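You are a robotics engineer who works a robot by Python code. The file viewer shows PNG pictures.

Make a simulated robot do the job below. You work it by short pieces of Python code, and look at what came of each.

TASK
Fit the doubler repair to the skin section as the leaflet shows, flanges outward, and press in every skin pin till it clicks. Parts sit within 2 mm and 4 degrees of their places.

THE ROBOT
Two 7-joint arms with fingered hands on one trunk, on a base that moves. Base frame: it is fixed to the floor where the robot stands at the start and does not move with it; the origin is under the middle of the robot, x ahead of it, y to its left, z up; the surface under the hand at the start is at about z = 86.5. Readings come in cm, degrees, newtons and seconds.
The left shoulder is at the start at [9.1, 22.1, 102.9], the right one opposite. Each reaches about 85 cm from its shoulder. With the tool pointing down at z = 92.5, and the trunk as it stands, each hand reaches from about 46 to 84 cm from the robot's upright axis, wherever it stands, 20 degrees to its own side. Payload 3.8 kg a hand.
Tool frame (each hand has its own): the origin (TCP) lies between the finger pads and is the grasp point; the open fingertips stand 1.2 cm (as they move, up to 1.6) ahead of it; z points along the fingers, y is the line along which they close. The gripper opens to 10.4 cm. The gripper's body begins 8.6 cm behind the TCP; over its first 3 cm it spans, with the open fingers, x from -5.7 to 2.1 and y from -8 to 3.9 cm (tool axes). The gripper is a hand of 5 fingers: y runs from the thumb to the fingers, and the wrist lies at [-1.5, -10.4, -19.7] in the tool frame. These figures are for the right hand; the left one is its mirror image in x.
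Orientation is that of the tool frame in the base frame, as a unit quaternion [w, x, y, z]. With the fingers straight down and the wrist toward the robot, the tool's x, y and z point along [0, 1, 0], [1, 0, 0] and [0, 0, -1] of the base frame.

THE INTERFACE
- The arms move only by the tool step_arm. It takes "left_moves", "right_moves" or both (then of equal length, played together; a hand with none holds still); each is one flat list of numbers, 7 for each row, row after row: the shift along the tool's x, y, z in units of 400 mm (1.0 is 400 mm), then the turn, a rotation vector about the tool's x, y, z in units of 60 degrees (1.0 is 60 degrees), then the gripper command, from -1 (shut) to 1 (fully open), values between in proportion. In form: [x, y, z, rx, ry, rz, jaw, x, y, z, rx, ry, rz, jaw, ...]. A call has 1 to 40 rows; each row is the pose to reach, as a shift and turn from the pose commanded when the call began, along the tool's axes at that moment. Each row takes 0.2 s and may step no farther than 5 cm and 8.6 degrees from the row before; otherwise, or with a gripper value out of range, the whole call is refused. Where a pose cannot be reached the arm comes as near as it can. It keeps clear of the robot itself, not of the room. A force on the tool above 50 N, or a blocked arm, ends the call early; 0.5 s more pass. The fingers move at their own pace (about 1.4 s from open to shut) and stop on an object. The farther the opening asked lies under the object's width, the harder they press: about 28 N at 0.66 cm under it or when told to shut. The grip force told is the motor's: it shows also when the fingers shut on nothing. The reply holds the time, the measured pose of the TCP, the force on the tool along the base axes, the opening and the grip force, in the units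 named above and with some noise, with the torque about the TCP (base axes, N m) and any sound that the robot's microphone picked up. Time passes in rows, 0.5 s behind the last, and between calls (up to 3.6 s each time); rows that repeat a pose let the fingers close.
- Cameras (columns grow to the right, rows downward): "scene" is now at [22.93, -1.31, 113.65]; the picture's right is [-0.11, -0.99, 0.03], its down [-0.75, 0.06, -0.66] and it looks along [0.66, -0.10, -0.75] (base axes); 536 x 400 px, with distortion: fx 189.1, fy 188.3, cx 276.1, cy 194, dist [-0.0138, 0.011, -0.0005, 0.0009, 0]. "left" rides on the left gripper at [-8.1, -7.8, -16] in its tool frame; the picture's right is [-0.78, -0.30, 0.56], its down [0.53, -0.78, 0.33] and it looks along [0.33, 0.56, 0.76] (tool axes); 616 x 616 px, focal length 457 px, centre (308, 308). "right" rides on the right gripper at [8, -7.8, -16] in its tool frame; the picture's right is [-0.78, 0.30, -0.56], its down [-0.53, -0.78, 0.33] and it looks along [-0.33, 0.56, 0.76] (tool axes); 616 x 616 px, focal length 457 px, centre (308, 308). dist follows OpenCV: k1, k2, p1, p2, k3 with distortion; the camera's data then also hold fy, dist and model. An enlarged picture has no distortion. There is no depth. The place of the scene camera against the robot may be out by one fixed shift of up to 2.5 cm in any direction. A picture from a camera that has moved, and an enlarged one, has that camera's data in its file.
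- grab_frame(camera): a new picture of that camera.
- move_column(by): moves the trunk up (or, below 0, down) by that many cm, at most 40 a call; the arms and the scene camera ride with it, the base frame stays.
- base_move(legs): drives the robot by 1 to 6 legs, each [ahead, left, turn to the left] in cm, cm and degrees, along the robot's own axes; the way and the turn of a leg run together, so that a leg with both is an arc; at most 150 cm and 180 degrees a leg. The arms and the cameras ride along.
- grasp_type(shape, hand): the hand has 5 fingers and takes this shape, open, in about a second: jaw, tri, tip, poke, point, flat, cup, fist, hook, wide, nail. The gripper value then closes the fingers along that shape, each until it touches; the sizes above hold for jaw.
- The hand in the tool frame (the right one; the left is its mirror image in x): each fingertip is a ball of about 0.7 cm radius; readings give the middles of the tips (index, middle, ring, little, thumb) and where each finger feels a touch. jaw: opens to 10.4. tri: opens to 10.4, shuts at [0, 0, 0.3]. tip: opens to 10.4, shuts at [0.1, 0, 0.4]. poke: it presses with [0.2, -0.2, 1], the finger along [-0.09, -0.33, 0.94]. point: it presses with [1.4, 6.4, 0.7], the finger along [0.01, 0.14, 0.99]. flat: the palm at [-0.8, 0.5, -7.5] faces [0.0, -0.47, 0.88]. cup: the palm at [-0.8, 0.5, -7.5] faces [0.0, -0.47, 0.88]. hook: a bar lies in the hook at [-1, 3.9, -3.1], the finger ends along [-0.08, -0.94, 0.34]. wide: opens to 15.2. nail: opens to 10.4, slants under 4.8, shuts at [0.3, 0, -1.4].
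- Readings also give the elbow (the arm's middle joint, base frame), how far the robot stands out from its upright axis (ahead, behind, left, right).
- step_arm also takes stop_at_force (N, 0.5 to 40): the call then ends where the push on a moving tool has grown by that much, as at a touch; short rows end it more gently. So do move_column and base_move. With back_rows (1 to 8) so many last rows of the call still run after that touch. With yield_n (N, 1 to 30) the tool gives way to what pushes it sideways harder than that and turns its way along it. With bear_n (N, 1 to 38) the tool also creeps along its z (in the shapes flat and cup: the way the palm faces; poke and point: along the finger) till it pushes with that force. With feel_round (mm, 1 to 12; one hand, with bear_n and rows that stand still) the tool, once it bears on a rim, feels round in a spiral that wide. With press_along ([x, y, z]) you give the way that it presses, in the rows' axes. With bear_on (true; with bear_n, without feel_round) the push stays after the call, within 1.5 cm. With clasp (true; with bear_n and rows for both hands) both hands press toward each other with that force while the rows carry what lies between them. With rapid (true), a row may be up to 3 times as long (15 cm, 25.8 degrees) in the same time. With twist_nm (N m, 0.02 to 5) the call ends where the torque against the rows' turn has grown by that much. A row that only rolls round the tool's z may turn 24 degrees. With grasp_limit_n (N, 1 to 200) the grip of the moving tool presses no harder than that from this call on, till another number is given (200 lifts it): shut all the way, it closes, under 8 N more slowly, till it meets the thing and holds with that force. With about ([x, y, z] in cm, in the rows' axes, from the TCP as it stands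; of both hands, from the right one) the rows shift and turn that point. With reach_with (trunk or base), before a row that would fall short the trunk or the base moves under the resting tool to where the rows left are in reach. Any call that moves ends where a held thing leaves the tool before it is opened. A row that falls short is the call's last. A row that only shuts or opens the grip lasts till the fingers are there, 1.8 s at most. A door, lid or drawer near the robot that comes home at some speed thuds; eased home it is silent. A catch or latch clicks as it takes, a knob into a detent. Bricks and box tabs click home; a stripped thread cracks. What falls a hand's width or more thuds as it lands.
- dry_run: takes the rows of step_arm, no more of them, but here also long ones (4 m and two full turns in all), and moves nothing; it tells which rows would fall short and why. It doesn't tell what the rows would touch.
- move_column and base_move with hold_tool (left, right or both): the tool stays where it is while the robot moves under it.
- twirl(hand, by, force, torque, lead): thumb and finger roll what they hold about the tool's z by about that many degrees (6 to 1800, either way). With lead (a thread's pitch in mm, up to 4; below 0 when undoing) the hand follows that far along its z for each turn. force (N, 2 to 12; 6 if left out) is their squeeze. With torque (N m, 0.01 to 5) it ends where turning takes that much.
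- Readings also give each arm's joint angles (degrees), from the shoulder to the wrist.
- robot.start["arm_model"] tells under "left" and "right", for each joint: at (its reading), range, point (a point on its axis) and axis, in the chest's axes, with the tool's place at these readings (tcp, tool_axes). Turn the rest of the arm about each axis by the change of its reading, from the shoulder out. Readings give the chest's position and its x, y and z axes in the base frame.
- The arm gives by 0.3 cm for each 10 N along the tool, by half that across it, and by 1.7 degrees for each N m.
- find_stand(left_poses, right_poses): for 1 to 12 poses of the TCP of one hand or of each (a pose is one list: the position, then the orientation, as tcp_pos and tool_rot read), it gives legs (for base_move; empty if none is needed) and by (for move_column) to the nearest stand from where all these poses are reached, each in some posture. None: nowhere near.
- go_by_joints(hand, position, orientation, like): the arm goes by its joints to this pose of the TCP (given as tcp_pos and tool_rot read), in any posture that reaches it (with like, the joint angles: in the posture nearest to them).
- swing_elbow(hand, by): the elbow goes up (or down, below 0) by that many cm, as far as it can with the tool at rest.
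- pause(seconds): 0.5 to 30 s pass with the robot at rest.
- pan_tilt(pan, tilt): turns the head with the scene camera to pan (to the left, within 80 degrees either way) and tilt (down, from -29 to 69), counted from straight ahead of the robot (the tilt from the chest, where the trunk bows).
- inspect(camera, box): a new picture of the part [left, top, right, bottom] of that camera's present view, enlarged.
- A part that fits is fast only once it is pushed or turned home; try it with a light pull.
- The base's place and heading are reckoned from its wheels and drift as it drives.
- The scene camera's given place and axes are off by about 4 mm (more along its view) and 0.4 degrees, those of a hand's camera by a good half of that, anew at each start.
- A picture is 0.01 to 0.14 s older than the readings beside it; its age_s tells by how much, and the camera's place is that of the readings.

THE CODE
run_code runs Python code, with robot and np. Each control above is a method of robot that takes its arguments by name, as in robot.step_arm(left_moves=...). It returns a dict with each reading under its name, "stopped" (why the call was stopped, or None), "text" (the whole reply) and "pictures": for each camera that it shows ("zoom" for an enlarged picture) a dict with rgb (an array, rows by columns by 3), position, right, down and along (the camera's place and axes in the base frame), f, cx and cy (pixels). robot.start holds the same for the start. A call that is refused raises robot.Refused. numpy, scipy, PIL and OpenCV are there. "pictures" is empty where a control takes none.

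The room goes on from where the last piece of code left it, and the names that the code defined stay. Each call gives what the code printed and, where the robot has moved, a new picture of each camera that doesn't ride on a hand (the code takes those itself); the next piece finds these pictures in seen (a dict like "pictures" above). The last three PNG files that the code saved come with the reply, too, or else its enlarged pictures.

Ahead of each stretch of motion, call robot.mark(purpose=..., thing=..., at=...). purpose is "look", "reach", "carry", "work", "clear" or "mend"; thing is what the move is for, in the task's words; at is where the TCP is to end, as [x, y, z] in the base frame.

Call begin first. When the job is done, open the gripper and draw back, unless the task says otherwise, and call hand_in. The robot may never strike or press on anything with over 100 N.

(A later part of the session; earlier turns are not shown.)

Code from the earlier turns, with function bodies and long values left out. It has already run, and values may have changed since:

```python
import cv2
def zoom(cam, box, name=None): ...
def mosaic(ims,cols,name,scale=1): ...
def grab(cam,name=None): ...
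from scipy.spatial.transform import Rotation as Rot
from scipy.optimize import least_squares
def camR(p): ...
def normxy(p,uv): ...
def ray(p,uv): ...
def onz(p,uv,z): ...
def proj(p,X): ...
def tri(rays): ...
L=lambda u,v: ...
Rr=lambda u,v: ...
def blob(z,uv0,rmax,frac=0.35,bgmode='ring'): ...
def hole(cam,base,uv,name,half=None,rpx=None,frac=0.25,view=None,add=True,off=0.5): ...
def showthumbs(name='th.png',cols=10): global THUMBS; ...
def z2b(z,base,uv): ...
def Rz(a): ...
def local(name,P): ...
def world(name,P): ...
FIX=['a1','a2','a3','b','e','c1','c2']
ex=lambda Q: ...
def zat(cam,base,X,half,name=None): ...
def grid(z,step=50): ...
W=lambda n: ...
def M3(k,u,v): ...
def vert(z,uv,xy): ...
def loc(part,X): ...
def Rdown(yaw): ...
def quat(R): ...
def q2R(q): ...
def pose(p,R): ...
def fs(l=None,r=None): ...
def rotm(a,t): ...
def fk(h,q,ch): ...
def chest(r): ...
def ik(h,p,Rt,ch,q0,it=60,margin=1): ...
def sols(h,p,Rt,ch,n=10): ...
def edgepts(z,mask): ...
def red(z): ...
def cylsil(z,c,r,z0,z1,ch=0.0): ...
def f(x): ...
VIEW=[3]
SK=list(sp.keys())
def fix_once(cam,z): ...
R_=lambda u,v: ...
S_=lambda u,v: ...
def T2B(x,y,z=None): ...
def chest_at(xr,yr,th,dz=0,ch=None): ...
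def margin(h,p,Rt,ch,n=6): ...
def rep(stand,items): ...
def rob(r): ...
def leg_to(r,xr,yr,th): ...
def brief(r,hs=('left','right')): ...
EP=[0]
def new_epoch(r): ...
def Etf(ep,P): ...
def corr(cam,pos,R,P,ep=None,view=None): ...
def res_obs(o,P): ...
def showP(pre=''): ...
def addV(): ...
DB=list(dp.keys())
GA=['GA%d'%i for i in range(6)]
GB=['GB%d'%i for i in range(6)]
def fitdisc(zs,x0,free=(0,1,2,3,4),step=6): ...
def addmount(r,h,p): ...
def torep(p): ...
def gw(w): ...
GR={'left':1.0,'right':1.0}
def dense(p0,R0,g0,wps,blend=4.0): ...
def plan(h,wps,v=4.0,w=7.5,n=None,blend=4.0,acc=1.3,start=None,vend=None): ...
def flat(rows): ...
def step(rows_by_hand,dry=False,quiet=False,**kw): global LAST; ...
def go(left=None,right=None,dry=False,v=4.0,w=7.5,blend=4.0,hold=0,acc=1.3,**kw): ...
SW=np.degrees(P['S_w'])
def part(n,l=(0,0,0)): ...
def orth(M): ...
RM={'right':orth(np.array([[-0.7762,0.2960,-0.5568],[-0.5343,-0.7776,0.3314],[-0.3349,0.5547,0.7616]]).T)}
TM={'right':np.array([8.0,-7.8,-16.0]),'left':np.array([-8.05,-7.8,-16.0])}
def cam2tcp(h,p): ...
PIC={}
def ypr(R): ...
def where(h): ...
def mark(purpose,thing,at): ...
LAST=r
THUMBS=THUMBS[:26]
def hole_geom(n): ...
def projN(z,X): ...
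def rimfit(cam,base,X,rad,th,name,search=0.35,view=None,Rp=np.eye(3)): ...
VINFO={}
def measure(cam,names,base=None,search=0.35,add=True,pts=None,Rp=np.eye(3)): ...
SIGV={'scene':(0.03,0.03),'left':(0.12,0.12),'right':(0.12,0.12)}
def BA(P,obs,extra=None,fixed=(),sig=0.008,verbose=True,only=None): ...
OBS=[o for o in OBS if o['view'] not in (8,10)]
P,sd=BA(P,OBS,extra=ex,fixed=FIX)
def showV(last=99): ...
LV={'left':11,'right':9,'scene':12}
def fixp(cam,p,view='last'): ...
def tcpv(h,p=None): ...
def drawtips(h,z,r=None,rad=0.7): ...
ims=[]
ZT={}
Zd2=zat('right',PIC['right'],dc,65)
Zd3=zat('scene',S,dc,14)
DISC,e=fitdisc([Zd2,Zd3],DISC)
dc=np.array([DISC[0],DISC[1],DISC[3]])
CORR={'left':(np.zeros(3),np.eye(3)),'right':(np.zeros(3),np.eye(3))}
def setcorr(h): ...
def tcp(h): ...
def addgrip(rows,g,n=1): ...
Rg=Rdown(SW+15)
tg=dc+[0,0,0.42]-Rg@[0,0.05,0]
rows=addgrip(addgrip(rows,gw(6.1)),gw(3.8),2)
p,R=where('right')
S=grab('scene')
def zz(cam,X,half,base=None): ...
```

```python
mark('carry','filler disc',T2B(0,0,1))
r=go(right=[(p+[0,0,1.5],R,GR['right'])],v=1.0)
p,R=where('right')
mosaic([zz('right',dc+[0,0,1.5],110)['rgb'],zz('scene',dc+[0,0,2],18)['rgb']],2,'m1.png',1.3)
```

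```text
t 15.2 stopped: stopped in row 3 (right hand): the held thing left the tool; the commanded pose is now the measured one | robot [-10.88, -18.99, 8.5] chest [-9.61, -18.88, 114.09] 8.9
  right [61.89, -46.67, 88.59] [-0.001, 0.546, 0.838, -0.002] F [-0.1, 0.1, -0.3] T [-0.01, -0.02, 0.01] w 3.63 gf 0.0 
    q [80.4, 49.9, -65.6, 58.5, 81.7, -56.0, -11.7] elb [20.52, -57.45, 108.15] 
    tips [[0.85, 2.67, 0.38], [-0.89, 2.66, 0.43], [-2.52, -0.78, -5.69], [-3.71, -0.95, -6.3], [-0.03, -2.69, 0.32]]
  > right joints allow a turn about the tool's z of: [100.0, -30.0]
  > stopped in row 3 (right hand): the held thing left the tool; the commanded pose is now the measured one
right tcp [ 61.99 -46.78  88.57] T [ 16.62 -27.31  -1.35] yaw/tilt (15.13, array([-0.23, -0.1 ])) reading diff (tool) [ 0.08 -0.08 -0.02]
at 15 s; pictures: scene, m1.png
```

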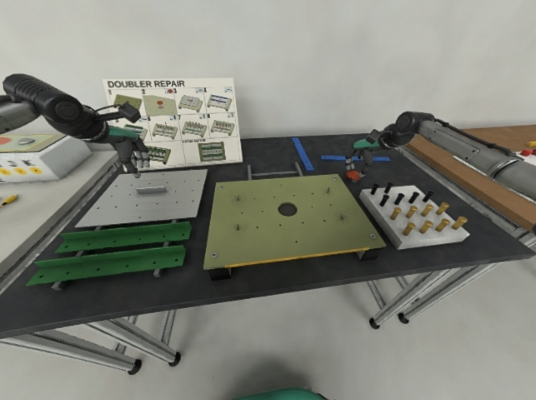

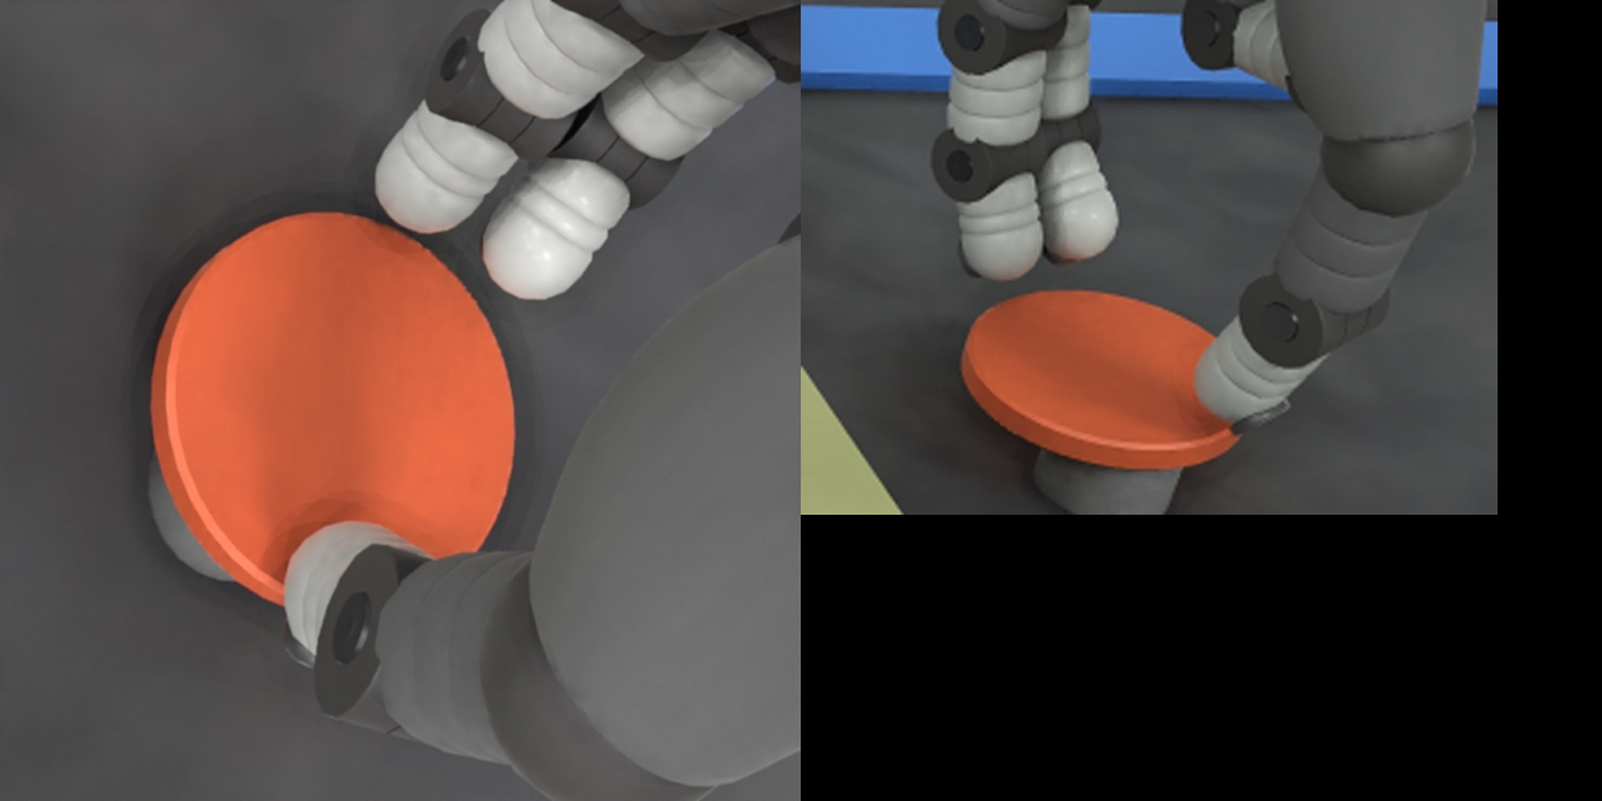

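```python
Zd2=zat('right',PIC['right'],dc,90); Zd3=zat('scene',grab('scene'),dc,14)
tg=dc+[0,0,0.12]-Rg@[0,0.05,0]
mark('mend','filler disc',tg)
p,R=tcp('right')
GR['right']=gw(6.0)
rows=plan('right',[(tg,Rg,gw(6.0))],v=1.0)
rows=np.vstack([np.r_[0,0,0,0,0,0,gw(6.0)],rows])
r=step({'right':rows})
p,R=where('right'); print(p-tg)
mosaic([zz('right',dc,110)['rgb'],zz('scene',dc+[0,0,1],18)['rgb']],2,'m1.png',1.3)
```

```text
t 16.9 stopped: None | robot [-10.88, -18.99, 8.5] chest [-9.63, -18.88, 114.09] 8.9
  right [61.38, -46.63, 87.01] [-0.001, 0.546, 0.838, -0.002] F [0.0, 0.0, 0.7] T [-0.04, 0.03, -0.03] w 5.88 gf 0.0 
    q [78.6, 50.3, -65.6, 59.3, 81.4, -54.3, -11.3] elb [20.22, -57.51, 107.24] 
    tips [[0.75, 3.59, 0.39], [-0.88, 3.73, 0.42], [-2.48, -0.7, -5.54], [-3.74, -0.88, -6.1], [-0.01, -3.66, 0.26]]
  > right joints allow a turn about the tool's z of: [100.0, -30.0]
right tcp [ 61.54 -46.57  87.15] T [ 16.21 -27.03  -2.76] yaw/tilt (15.13, array([-0.24, -0.1 ])) reading diff (tool) [-0.06 -0.21  0.15]
[-0.19  0.11  0.13]
at 17 s; pictures: scene, m1.png
```

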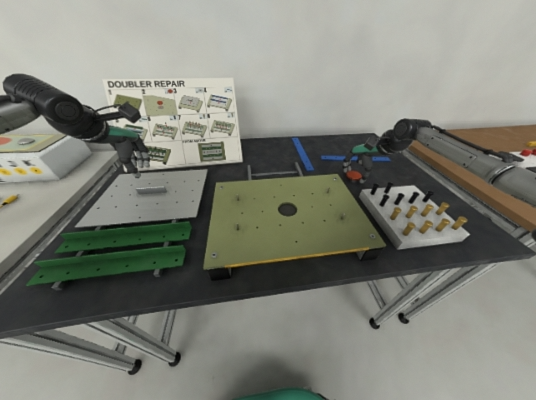

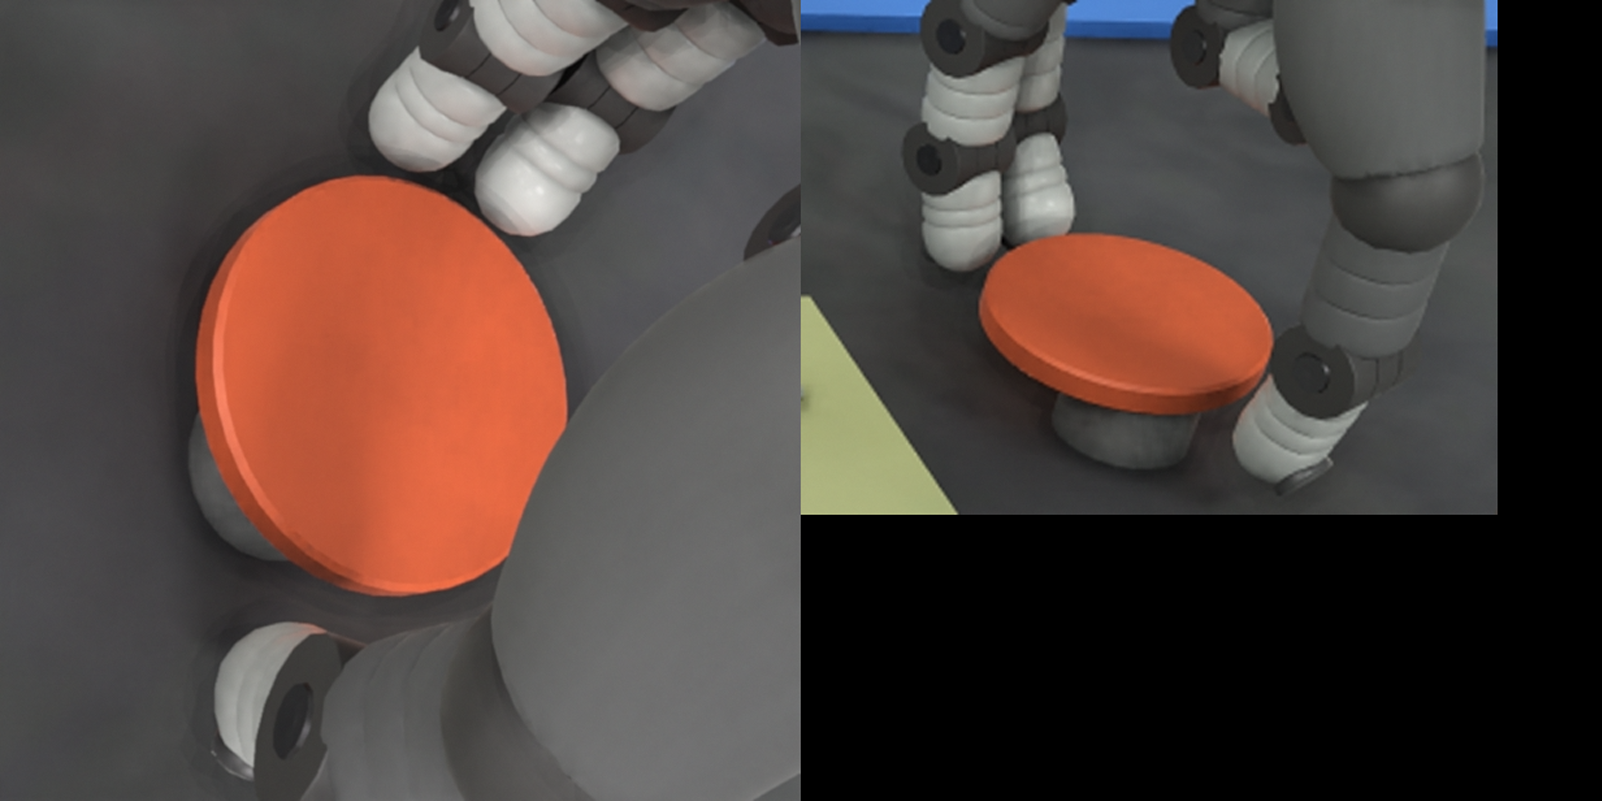

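```python
def fitdisc(zs,x0,free=(0,1,2,3,4),step=6,fs=1.0):
    cs=[edgepts(z,red(z))[::step] for z in zs]; x0=np.array(x0,float); free=list(free)
    def f(y):
        x=x0.copy(); x[free]=y; out=[]
        for z,c in zip(zs,cs):
            h=cylsil(z,x[:2],x[2],x[3]-x[4],x[3],0.06); out+=[cv2.pointPolygonTest(h,(float(u),float(v)),True)-0.5 for u,v in c]
        return out
    y=x0[free]
    for sc in (8,2,fs):
        s=least_squares(f,y,diff_step=1e-4,loss='cauchy',f_scale=sc); y=s.x
    x=x0.copy(); x[free]=s.x; return x,np.median(np.abs(s.fun))
print('lifted, right',fitdisc([Zd2],DISC,(0,1,3)))
Zd4=zat('right',PIC['right'],dc,90); print('now, right',fitdisc([Zd4],DISC,(0,1,3)))
Zd5=zat('scene',grab('scene'),dc,14); print('scene',fitdisc([Zd3],DISC,(0,1)),fitdisc([Zd5],DISC,(0,1)))
r=robot.pause(seconds=0.5); print(r['right_tcp_pos'],LAST['right_tcp_pos'],r['right_joint angles']); LAST=r; print(PIC['right']['position']); where('right'); print(PIC['right']['position'])
```

```text
lifted, right (array([ 62.06, -46.6 ,   2.5 ,  87.01,   0.53]), np.float64(0.4157479898185793))
now, right (array([ 61.96, -46.44,   2.5 ,  87.05,   0.53]), np.float64(0.5033977083399224))
scene (array([ 61.81, -46.52,   2.5 ,  86.9 ,   0.53]), np.float64(0.30234231341782963)) (array([ 61.84, -46.52,   2.5 ,  86.9 ,   0.53]), np.float64(0.33250123467938697))
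[61.4, -46.65, 86.96] [61.38, -46.63, 87.01] [78.5, 50.2, -65.6, 59.2, 81.5, -54.3, -11.4]
[ 51.12 -42.39 103.09]
right tcp [ 61.56 -46.58  87.1 ] T [ 16.23 -27.04  -2.81] yaw/tilt (15.15, array([-0.24, -0.09])) reading diff (tool) [-0.06 -0.21  0.14]
[ 51.14 -42.41 103.04]
at 17 s; pictures: scene, 463_zoom.png, 465_zoom.png
```

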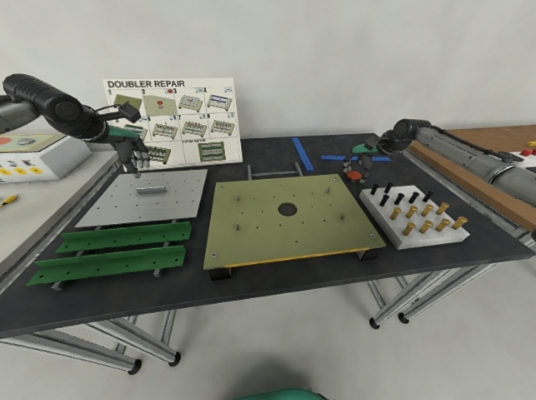

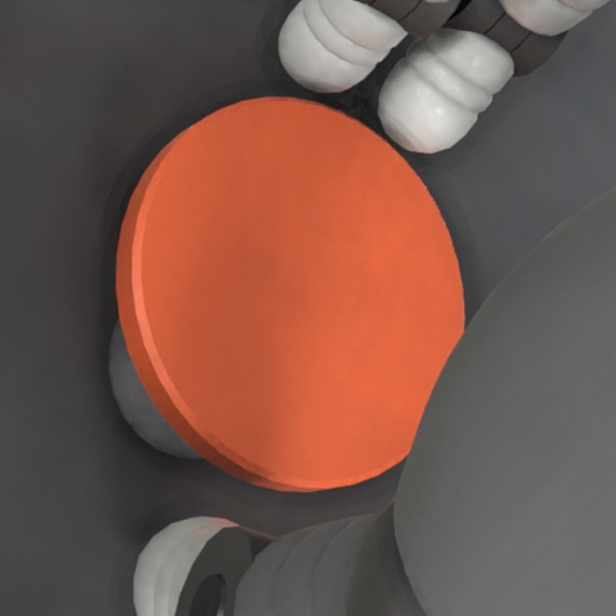

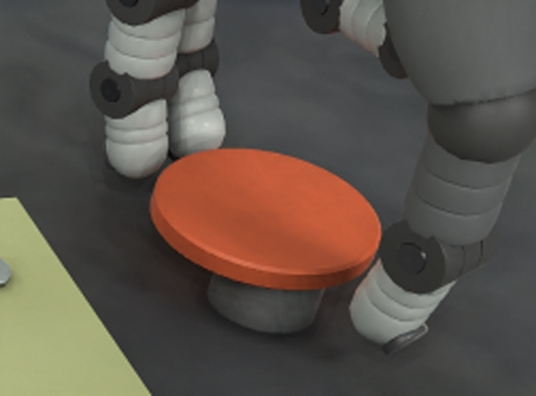

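```python
CMD={}
def delta(h,d,g=None,n=1,rv=(0,0,0)):
    R=CMD[h][1]; g=GR[h] if g is None else g
    return np.array([np.r_[R.T@np.array(d,float)*(k/n)/40,R.T@np.array(rv,float)*(k/n)/60,g] for k in range(1,n+1)])
def step(rows_by_hand,dry=False,quiet=False,**kw):
    global LAST
    args={h+'_moves':flat(R) for h,R in rows_by_hand.items()}
    if dry:
        r=robot.dry_run(**args); print('dry:',r['text'].split('fingertips at the last')[0][:900]); return r
    r=robot.step_arm(**args,**kw); LAST=r
    for h,R in rows_by_hand.items():
        GR[h]=float(R[-1][6]); p0,R0=CMD[h]
        CMD[h]=(p0+R0@R[-1][:3]*40,R0@Rot.from_rotvec(np.radians(R[-1][3:6]*60)).as_matrix())
        m=meas(h)
        if r['stopped'] or 'bear_n' in kw or 'yield_n' in kw or np.linalg.norm(m[0]-CMD[h][0])>0.7: 
            if not quiet: print('  (pose re-read; off by',m[0]-CMD[h][0],')')
            CMD[h]=m
    if not quiet: brief(r,list(rows_by_hand))
    return r
def meas(h):
    PIC[h]=grab(h); p,R=cam2tcp(h,PIC[h]); Re,te=Etf(EP[0],P)
    return (p+Re@np.array(LAST[h+'_tcp_pos'])+te)/2,R
def tcp(h): return CMD[h]
def where(h):
    p,R=CMD[h]; m,Rm=meas(h); print(h,'cmd T',loc('S',p),ypr(R),'| meas-cmd',Rz(-P['S_w'])@(m-p),ypr(Rm)); return p,R
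CMD['right']=(np.array([61.43,-46.66,86.95]),meas('right')[1]); CMD['left']=tcpv('left',grab('left'))
R=CMD['right'][1]
rows=delta('right',R@[0,0.37,-0.12],n=1); rows=addgrip(rows,gw(3.8),2)
r=step({'right':rows},grasp_limit_n=8)
if abs(r['right_gripper_width']-4.8)<0.35:
    mark('carry','filler disc',T2B(0,0,1))
    p,R=CMD['right']; r=go(right=[(p+[0,0,1.5],R,GR['right'])],v=1.0)
p,R=where('right')
mosaic([zz('right',p,110)['rgb'],zz('scene',p,18)['rgb']],2,'m1.png',1.3)
```

```text
t 19.1 stopped: None | robot [-10.88, -18.99, 8.5] chest [-9.63, -18.88, 114.09] 8.9
  right [61.92, -46.35, 87.33] [-0.001, 0.546, 0.838, -0.002] F [0.0, 0.0, 0.4] T [0.01, -0.05, 0.0] w 4.27 gf 8.2 
    q [79.0, 49.3, -65.5, 57.8, 81.4, -54.5, -12.0] elb [20.64, -57.36, 107.27] 
    tips [[0.91, 2.71, 0.41], [-0.92, 2.79, 0.43], [-2.53, -0.72, -6.15], [-3.55, -0.77, -6.79], [0.03, -3.14, 0.27]]
  > left_mean force: [-0.14, 0.24, 0.19]
  > right_mean force: [0.17, -0.06, 0.04]
  > right_touch: [[0.73, 2.33, 0.49], [-0.7, 2.29, 0.31], -, -, [0.0, -2.54, 0.33]]
  > right joints allow a turn about the tool's z of: [100.0, -30.0]
right cmd T [ 16.44 -27.01  -2.85] (15.13, array([-0.22, -0.04])) | meas-cmd [0.14 0.03 0.12] (15.17, array([-0.1 ,  0.01]))
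at 19 s; pictures: scene, m1.png
```

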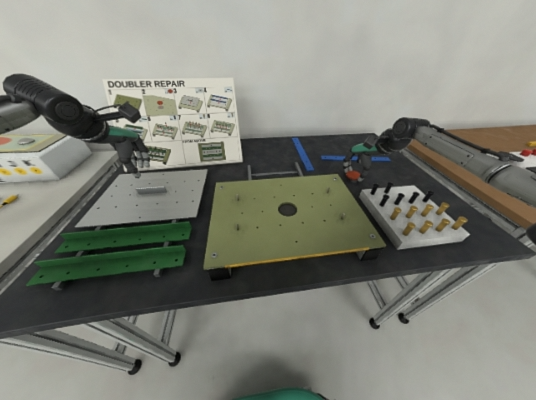

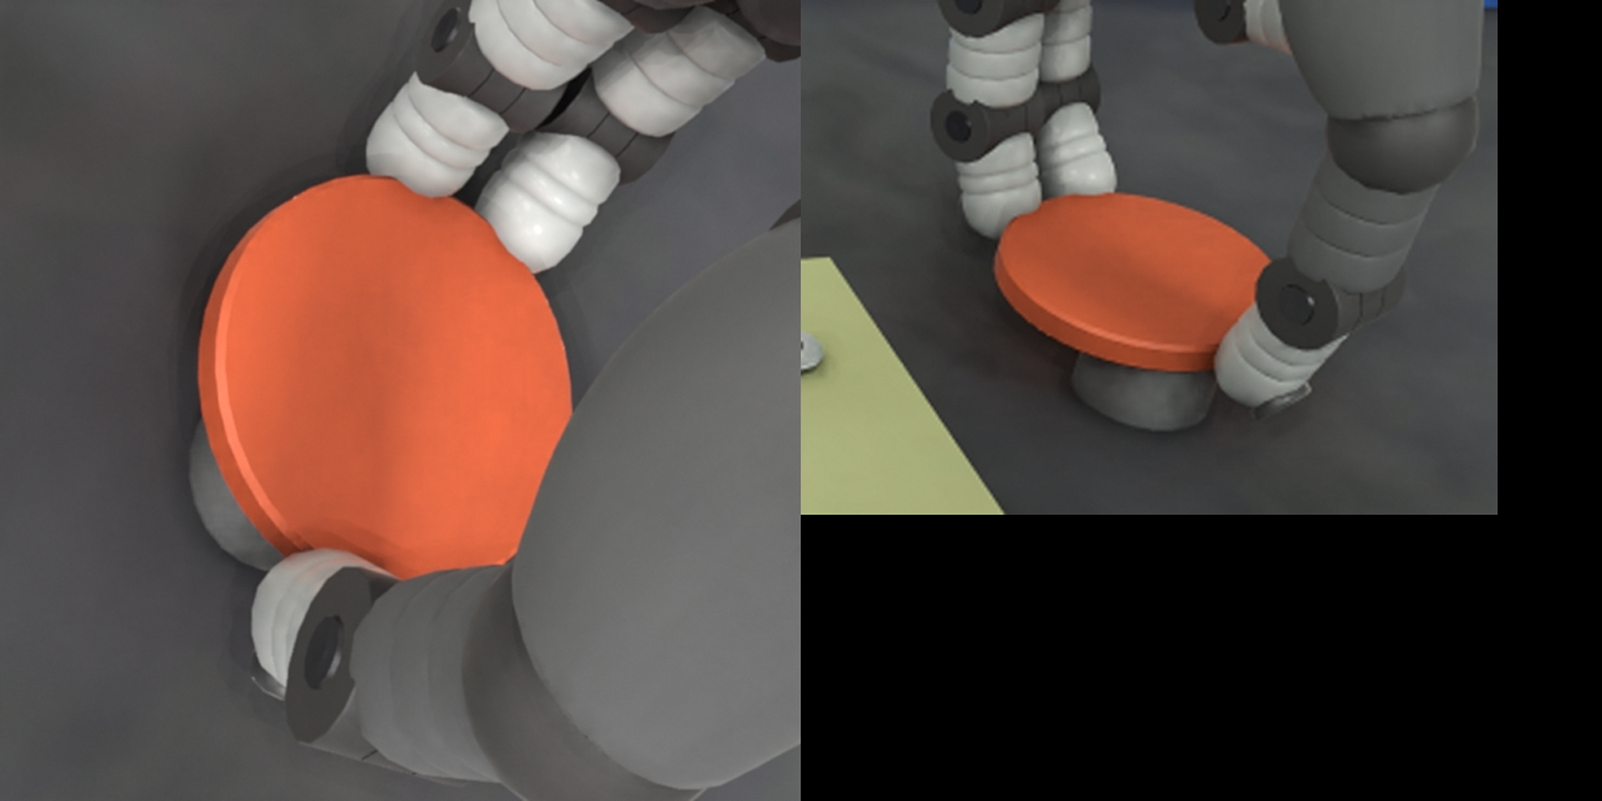

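```python
mark('carry','filler disc',T2B(0,0,1))
p,R=CMD['right']; g=GR['right']
tg=T2B(0,0,1.6)-Rg@[0,-0.1,0]
wp=[(np.r_[p[:2],P['S_z']+5.0],Rg,g,3.0),(np.r_[tg[:2],P['S_z']+5.0],Rg,g,3.0),(tg,Rg,g)]
go(right=wp,dry=True)
r=go(right=wp,v=3.5,acc=1.0,hold=1)
p,R=where('right')
mosaic([PIC['right']['rgb'],zz('right',p,130)['rgb'],zz('scene',p,30)['rgb']],2,'m1.png',1.3)
```

```text
dry: every row is in reach
right 
t 22.8 stopped: None | robot [-10.88, -18.99, 8.5] chest [-9.7, -18.86, 114.08] 8.9
  right [41.56, -22.07, 91.61] [0.001, 0.546, 0.838, 0.0] F [0.7, -0.5, 0.2] T [0.03, 0.0, -0.02] w 4.27 gf 7.8 
    q [80.2, 51.1, -73.0, 117.5, 52.4, -73.0, 51.2] elb [19.82, -58.08, 107.51] 
    tips [[0.91, 2.71, 0.41], [-0.92, 2.79, 0.43], [-2.46, -0.48, -6.49], [-3.69, -0.62, -7.14], [0.03, -3.14, 0.27]]
  > right_touch: [[0.72, 2.32, 0.46], [-0.75, 2.29, 0.4], -, -, [-0.06, -2.64, 0.35]]
  > right joints allow a turn about the tool's z of: [130.0, -200.0]
right cmd T [0.1  0.03 1.6 ] (15.0, array([-0.,  0.])) | meas-cmd [0.12 0.16 0.09] (15.13, array([ 0.15, -0.07]))
at 23 s; pictures: scene, m1.png
```

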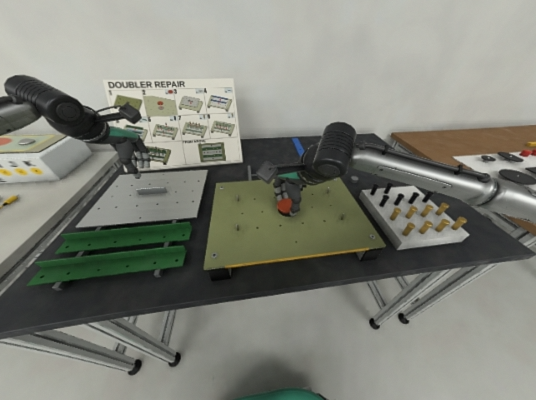

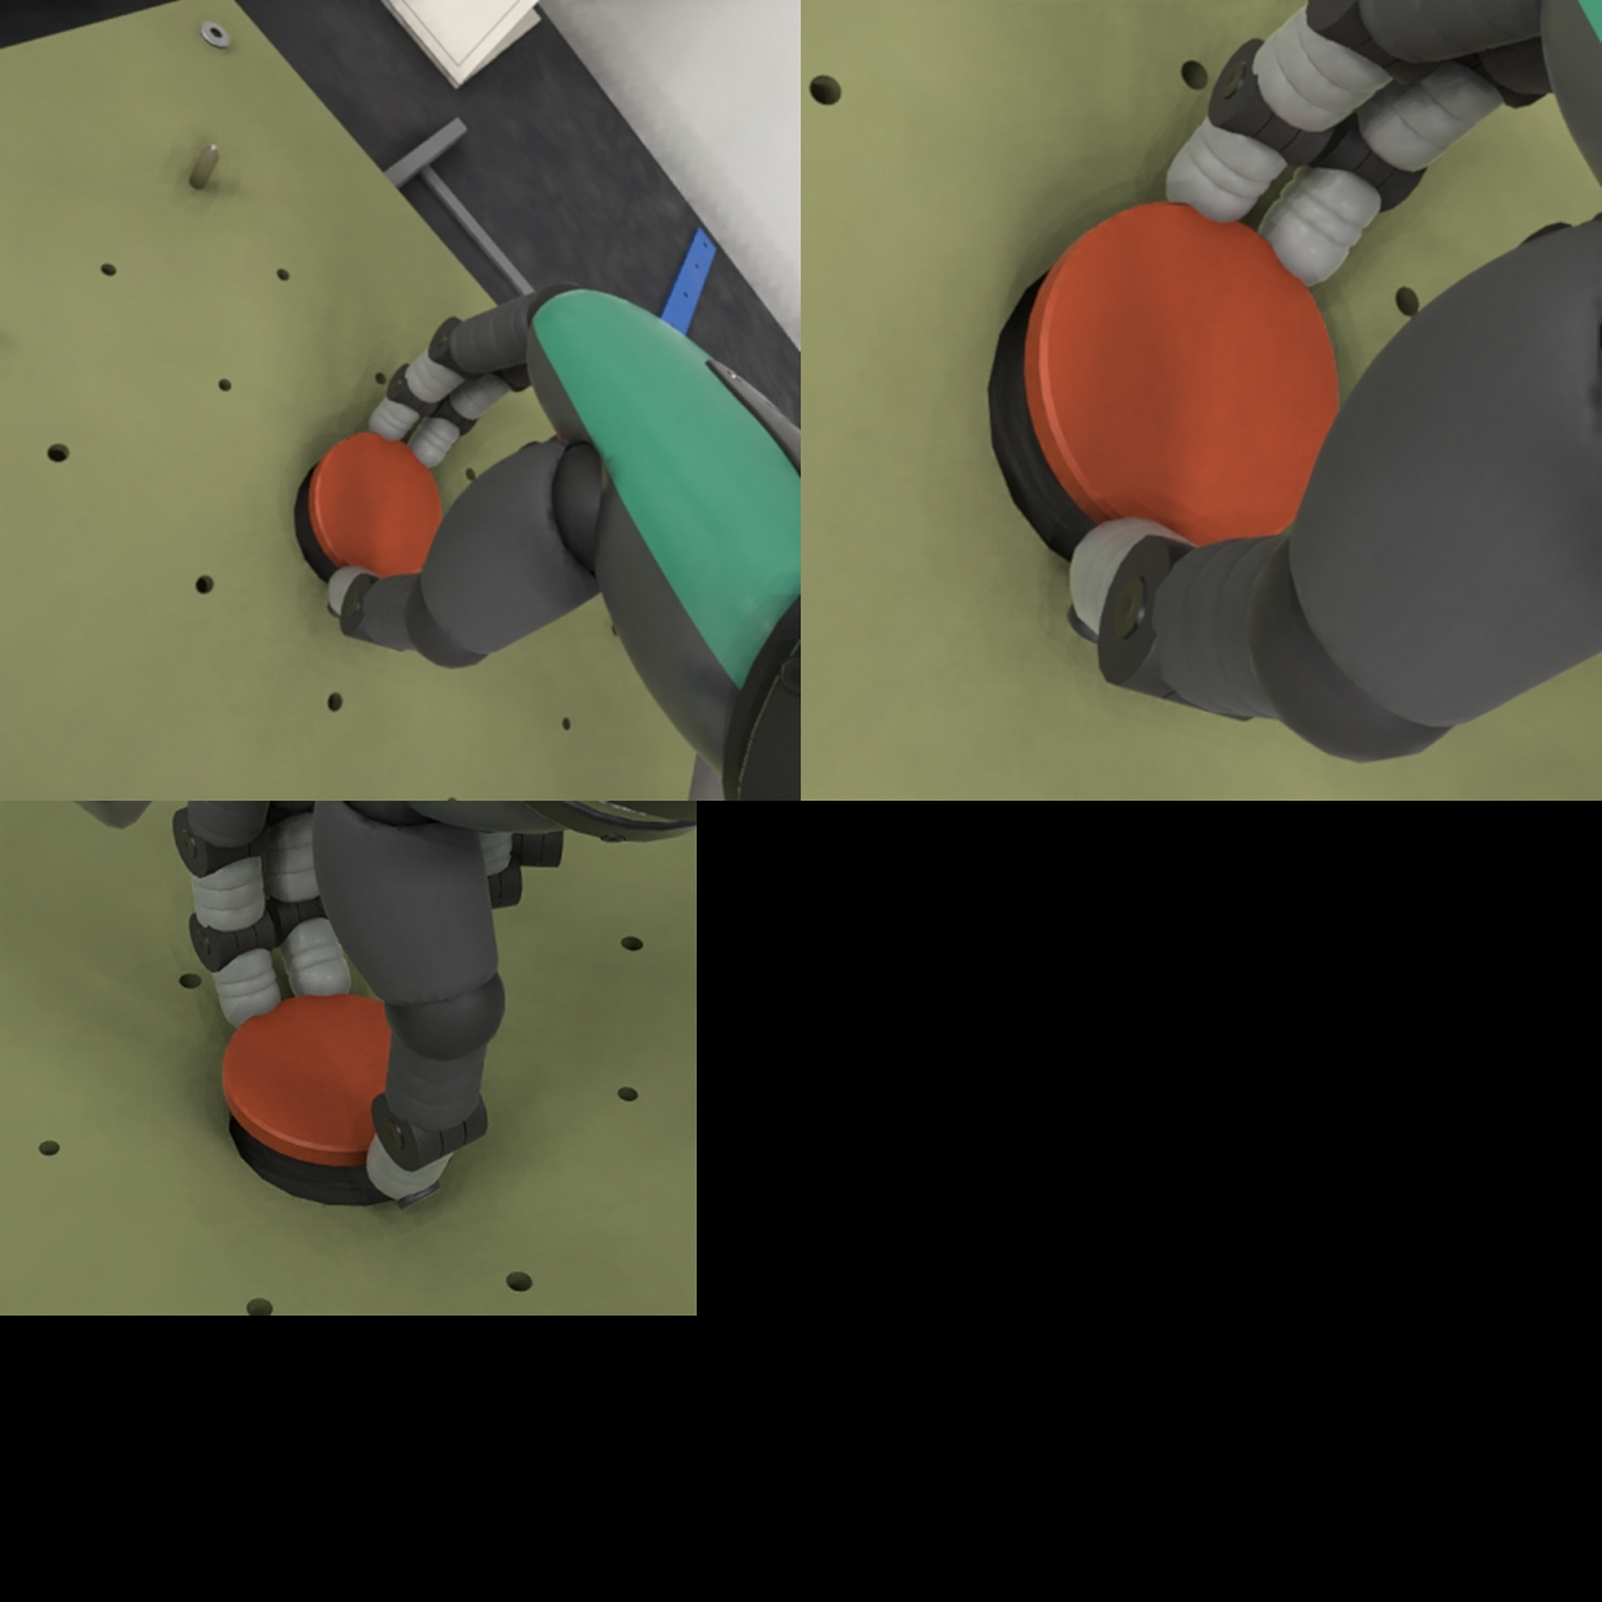

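```python
def register(cam,names,search=0.4,keep=True,verbose=True):
    base=grab(cam); PIC[cam]=base; LV[cam]=None
    ob=measure(cam,names,base,search=search,add=False); v=VIEW[0]
    for k in range(6): P['V%d_%d'%(v,k)]=0.
    for it in range(3):
        if not ob: break
        Q,_=BA(P,ob,only=['V%d_%d'%(v,k) for k in range(6)],verbose=False); P.update(Q)
        rr=np.array([np.linalg.norm(res_obs(o,P)) for o in ob])
        if rr.max()<0.03: break
        ob=[o for o,x in zip(ob,rr) if x<max(0.03,rr.max()*0.7)]
    LV[cam]=v
    if keep: OBS.extend(ob)
    if verbose: print(cam,'view',v,'n',len(ob),'rms',(np.sqrt(np.mean([np.sum(res_obs(o,P)**2) for o in ob])).round(4) if ob else None),'V',np.array([P['V%d_%d'%(v,k)] for k in range(6)]))
    return ob
THUMBS=[]
register('right',SK); register('scene',SK); THUMBS=[]
pv,Rv=tcpv('right'); print('tcp vis',loc('S',pv),ypr(Rv))
def cylsilT(z,c,r,th,tilt,ch=0.06):
    a=np.linspace(0,2*np.pi,90,endpoint=False); Rt=Rot.from_rotvec(np.radians([tilt[0],tilt[1],0])).as_matrix()
    X=np.vstack([np.c_[rr*np.cos(a),rr*np.sin(a),np.full(90,zz)] for zz,rr in ((-th,r-ch),(-th+ch,r),(-ch,r),(0,r-ch))])@Rt.T+c
    return cv2.convexHull(projN(z,X).astype(np.float32))
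def fitdiscT(zs,c0,step=5):
    cs=[edgepts(z,red(z))[::step] for z in zs]
    def f(x):
        out=[]
        for z,c in zip(zs,cs):
            h=cylsilT(z,x[:3],2.5,0.53,x[3:]-10); out+=[cv2.pointPolygonTest(h,(float(u),float(v)),True)-0.5 for u,v in c]
        return out
    y=np.r_[c0,10,10]
    for sc in (8,2,1): s=least_squares(f,y,diff_step=2e-4,loss='cauchy',f_scale=sc); y=s.x
    return y[:3],y[3:]-10,np.median(np.abs(s.fun))
c,t,e=fitdiscT([zat('right',PIC['right'],p,100),zat('scene',PIC['scene'],p,20)],pv+[0,0,-0.1]); print(loc('S',c),t,e)
```

```text
right view 13 n 9 rms 0.0013 V [-0.06 -0.07 -0.07 -0.1   0.01  0.05]
scene view 14 n 12 rms 0.0017 V [-0.01  0.01 -0.   -0.   -0.01 -0.  ]
tcp vis [0.11 0.11 1.6 ] (15.03, array([ 0.09, -0.1 ]))
[0.28 0.13 1.37] [-0.22  0.94] 0.6265676872491794
at 23 s; pictures: 515_zoom.png, 516_zoom.png, 517_zoom.png
```

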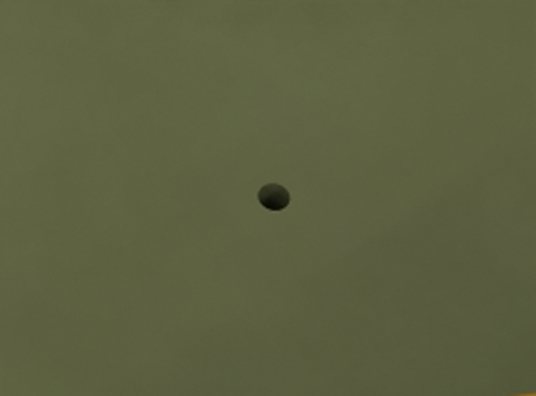

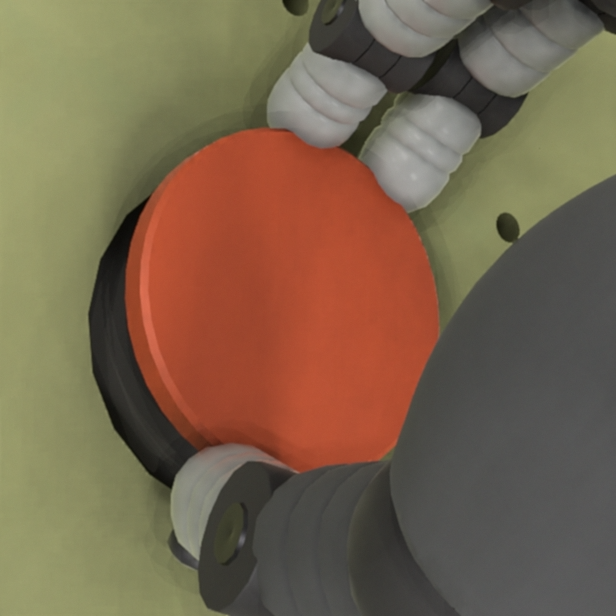

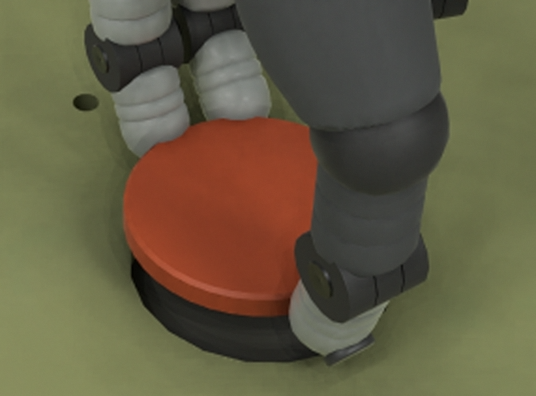

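```python
CMD['right']=(pv,Rv)
Tv=lambda x,y,z: Rz(P['S_w'])@np.array([x,y,z],float)
rows=addgrip(delta('right',Tv(-0.28,-0.13,-0.46),n=2),GR['right'],2)
r=step({'right':rows})
register('right',SK); register('scene',SK); THUMBS=[]
pv,Rv=tcpv('right'); print('tcp vis',loc('S',pv),ypr(Rv))
za=zat('right',PIC['right'],pv,100); zb=zat('scene',PIC['scene'],pv,20)
c,t,e=fitdiscT([za,zb],pv+[0,0,-0.2]); print(loc('S',c),t,e)
mosaic([za['rgb'],zb['rgb']],2,'m1.png')
```

```text
t 23.7 stopped: None | robot [-10.88, -18.99, 8.5] chest [-9.7, -18.86, 114.08] 8.9
  right [41.24, -22.37, 91.24] [0.001, 0.546, 0.838, 0.0] F [-0.4, 0.4, 0.4] T [0.03, -0.02, 0.0] w 4.26 gf 8.0 
    q [79.5, 51.7, -73.2, 118.2, 51.7, -72.6, 51.5] elb [20.0, -58.16, 107.48] 
    tips [[0.91, 2.71, 0.41], [-0.92, 2.79, 0.43], [-2.46, -0.48, -6.49], [-3.69, -0.62, -7.14], [0.03, -3.14, 0.27]]
  > left_mean force: [0.01, -0.21, 0.48]
  > right_mean force: [-0.29, 0.13, -0.08]
  > right_touch: [[0.79, 2.34, 0.52], [-0.83, 2.27, 0.49], -, -, [-0.02, -2.6, 0.31]]
  > right joints allow a turn about the tool's z of: [130.0, -200.0]
right view 15 n 9 rms 0.0015 V [-0.23 -0.04  0.06 -0.04  0.04 -0.03]
scene view 16 n 12 rms 0.0019 V [-0.01 -0.01 -0.01 -0.   -0.    0.  ]
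tcp vis [-0.21 -0.07  1.18] (15.01, array([ 0.1 , -0.08]))
[-0.05 -0.04  0.96] [-0.17  1.05] 0.772026393422901
at 24 s; pictures: scene, m1.png
```

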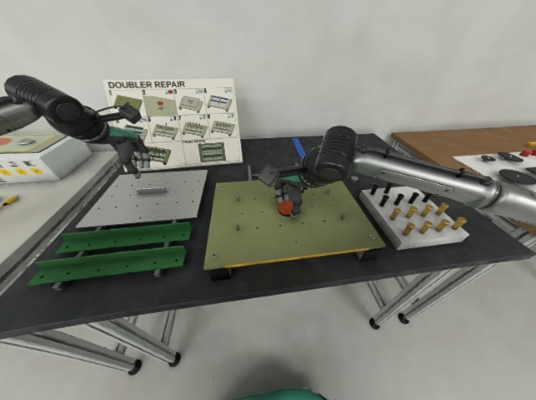

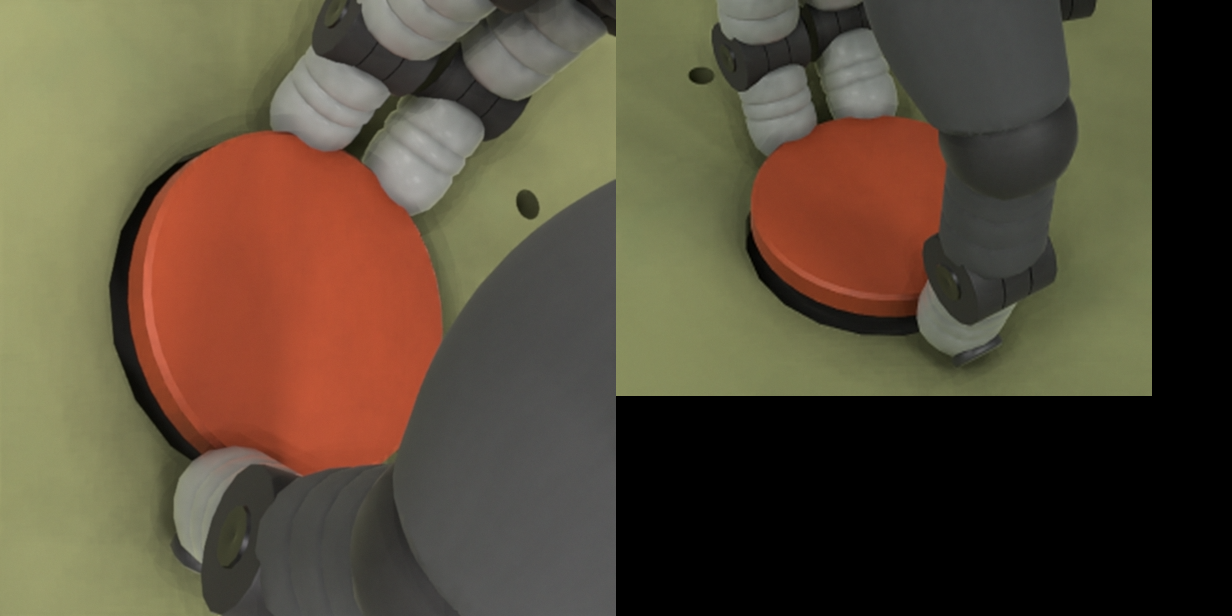

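```python
CMD['right']=(pv,Rv)
print('disc in vis tool',Rv.T@(c-pv))
rows=addgrip(delta('right',Tv(0.04,0.035,-0.1),n=1),GR['right'],2)
rows=addgrip(rows,gw(6.0),1)
r=step({'right':rows})
mark('clear','filler disc',T2B(0,0,4))
r=go(right=[(CMD['right'][0]+[0,0,2.5],CMD['right'][1],gw(6.0))],v=2,quiet=True)
register('right',SK); register('scene',SK); THUMBS=[]
pv,Rv=tcpv('right')
za=zat('right',PIC['right'],T2B(0,0,0),80); zb=zat('scene',PIC['scene'],T2B(0,0,0),20)
mosaic([za['rgb'],zb['rgb']],2,'m1.png',1.3)
```

```text
disc in vis tool [-0.02  0.17  0.22]
t 25.7 stopped: None | robot [-10.89, -18.99, 8.5] chest [-9.73, -18.86, 114.08] 8.9
  right [41.24, -22.36, 91.19] [0.002, 0.546, 0.838, 0.0] F [0.0, -0.5, 2.6] T [0.0, 0.05, -0.01] w 6.19 gf 7.8 
    q [79.4, 51.7, -73.2, 118.1, 51.6, -72.5, 51.5] elb [20.0, -58.16, 107.48] 
    tips [[0.88, 3.92, 0.41], [-0.9, 3.98, 0.35], [-2.44, -0.82, -5.58], [-3.64, -0.75, -6.13], [-0.07, -3.75, 0.33]]
  > left_mean force: [-0.09, 0.12, -0.14]
  > right_mean force: [-0.16, -0.36, 2.41]
  > right_touch: [[1.3, 4.21, 1.16], [-1.34, 3.82, 1.21], -, -, [0.35, -4.23, 1.06]]
  > right joints allow a turn about the tool's z of: [130.0, -200.0]
right view 17 n 9 rms 0.0018 V [-0.15  0.   -0.1  -0.    0.01 -0.03]
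scene view 18 n 12 rms 0.0027 V [-0.05  0.01  0.01  0.   -0.01 -0.  ]
at 27 s; pictures: scene, m1.png
```

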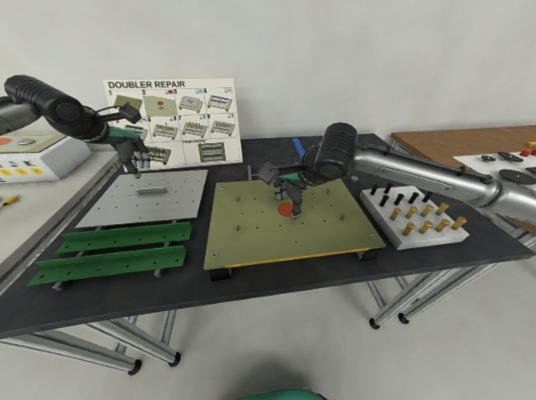

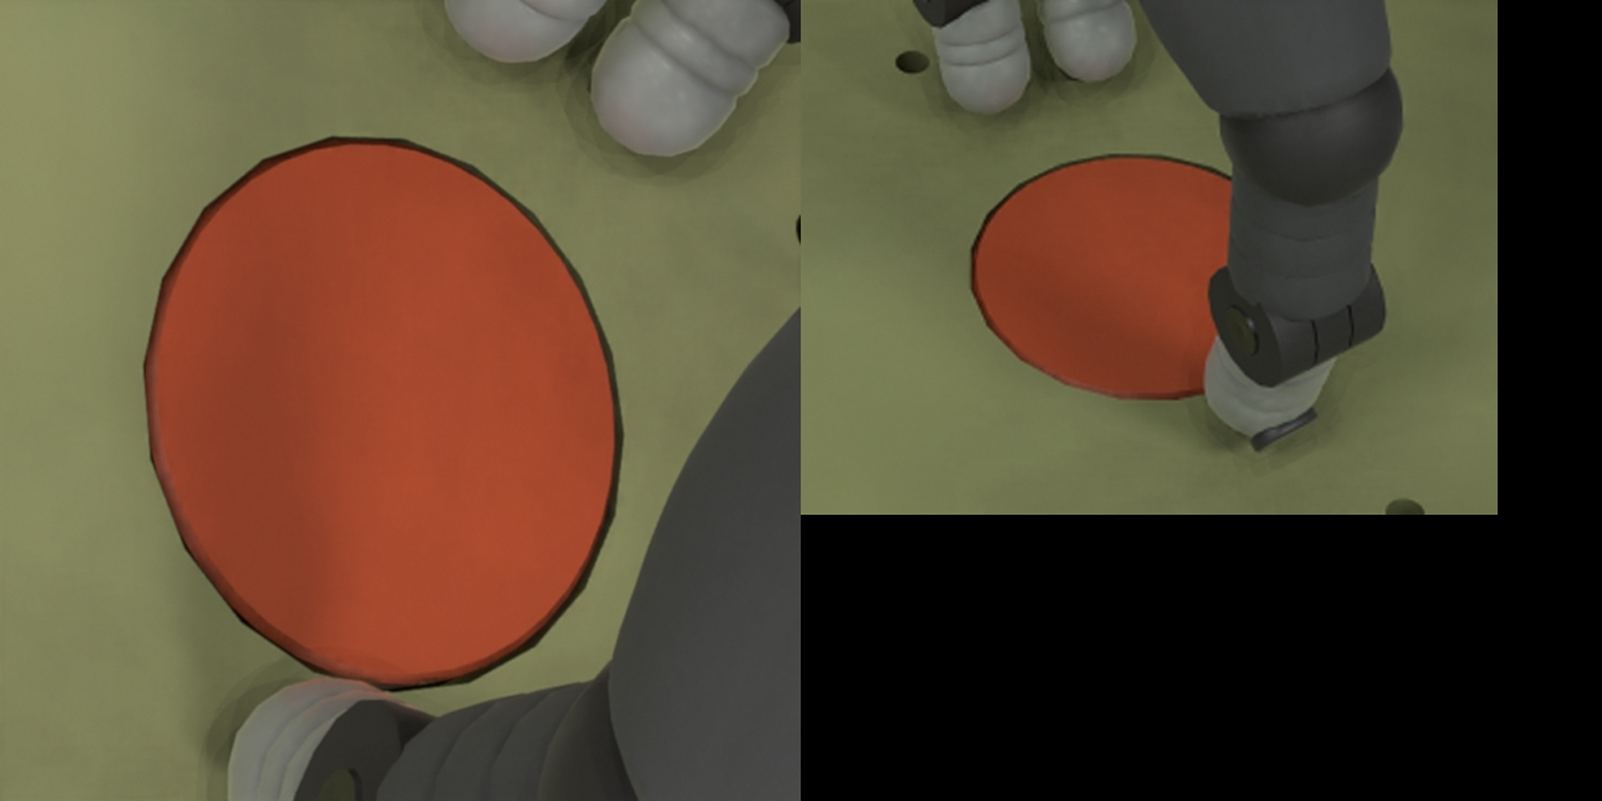

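```python
CMD['right']=(pv,Rv)
DBv=['Df2','Df3','Df4','Df5','Dfc','Dm3','Dm4','Dn0','Dn1','Dn2','Dn3','Dn4']
register('left',DBv); THUMBS=[]; CMD['left']=tcpv('left')
RD=Rdown(np.degrees(P['D_w']))
tl=part('D',(0,0,1.45))-RD@[0.5,0,0]
wl=[(tl,RD,gw(2.6))]
wr=[(T2B(0,-2,9),Rdown(SW+25),gw(6),4),(T2B(-2,-25,11),Rdown(SW+85),gw(6))]
go(left=wl,right=wr,dry=True)
mark('reach','doubler',tl)
r=go(left=wl,right=wr)
register('left',DBv); THUMBS=[]; pv,Rv=tcpv('left'); print('tcp vis in D',loc('D',pv),ypr(Rv))
mosaic([zat('left',PIC['left'],pv,130)['rgb'],zz('scene',pv,22)['rgb'],grab('right')['rgb']],2,'m1.png',1.2)
```

```text
left view 19 n 12 rms 0.0032 V [-0.1   0.04  0.03 -0.06 -0.09 -0.02]
dry: every row is in reach
left 
t 29.9 stopped: None | robot [-10.89, -18.99, 8.5] chest [-9.66, -18.79, 114.04] 8.9
  left [50.29, 17.28, 88.04] [0.0, 0.653, 0.757, 0.0] F [-0.8, -0.5, 0.5] T [0.01, 0.03, 0.01] w 2.51 gf 0.0 
    q [80.7, 48.9, -72.7, 81.0, 57.4, -60.1, 35.4] elb [8.22, 26.58, 107.85] 
    tips [[-0.63, 1.98, 0.4], [1.13, 2.02, 0.39], [2.69, 2.11, -0.01], [4.24, 2.23, -1.23], [0.01, -2.1, 0.26]]
  right [43.45, -47.33, 101.06] [0.001, -0.033, 0.999, 0.0] F [0.3, -0.1, 0.3] T [0.03, 0.01, 0.02] w 5.89 gf 0.1 
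    q [82.1, 67.1, -54.6, 78.8, 115.6, -96.9, -69.2] elb [14.65, -64.06, 111.32] 
    tips [[0.86, 3.64, 0.47], [-0.91, 3.76, 0.31], [-2.37, -0.74, -5.44], [-3.64, -0.75, -6.13], [-0.07, -3.75, 0.33]]
  > left joints allow a turn about the tool's z of: [70.0, -100.0]
  > right joints allow a turn about the tool's z of: [240.0, -90.0]
left view 20 n 10 rms 0.0033 V [-0.08 -0.11  0.07 -0.   -0.08 -0.11]
tcp vis in D [ 0.03 -0.48  1.46] (-0.44, array([0.05, 0.  ]))
at 30 s; pictures: scene, m1.png
```

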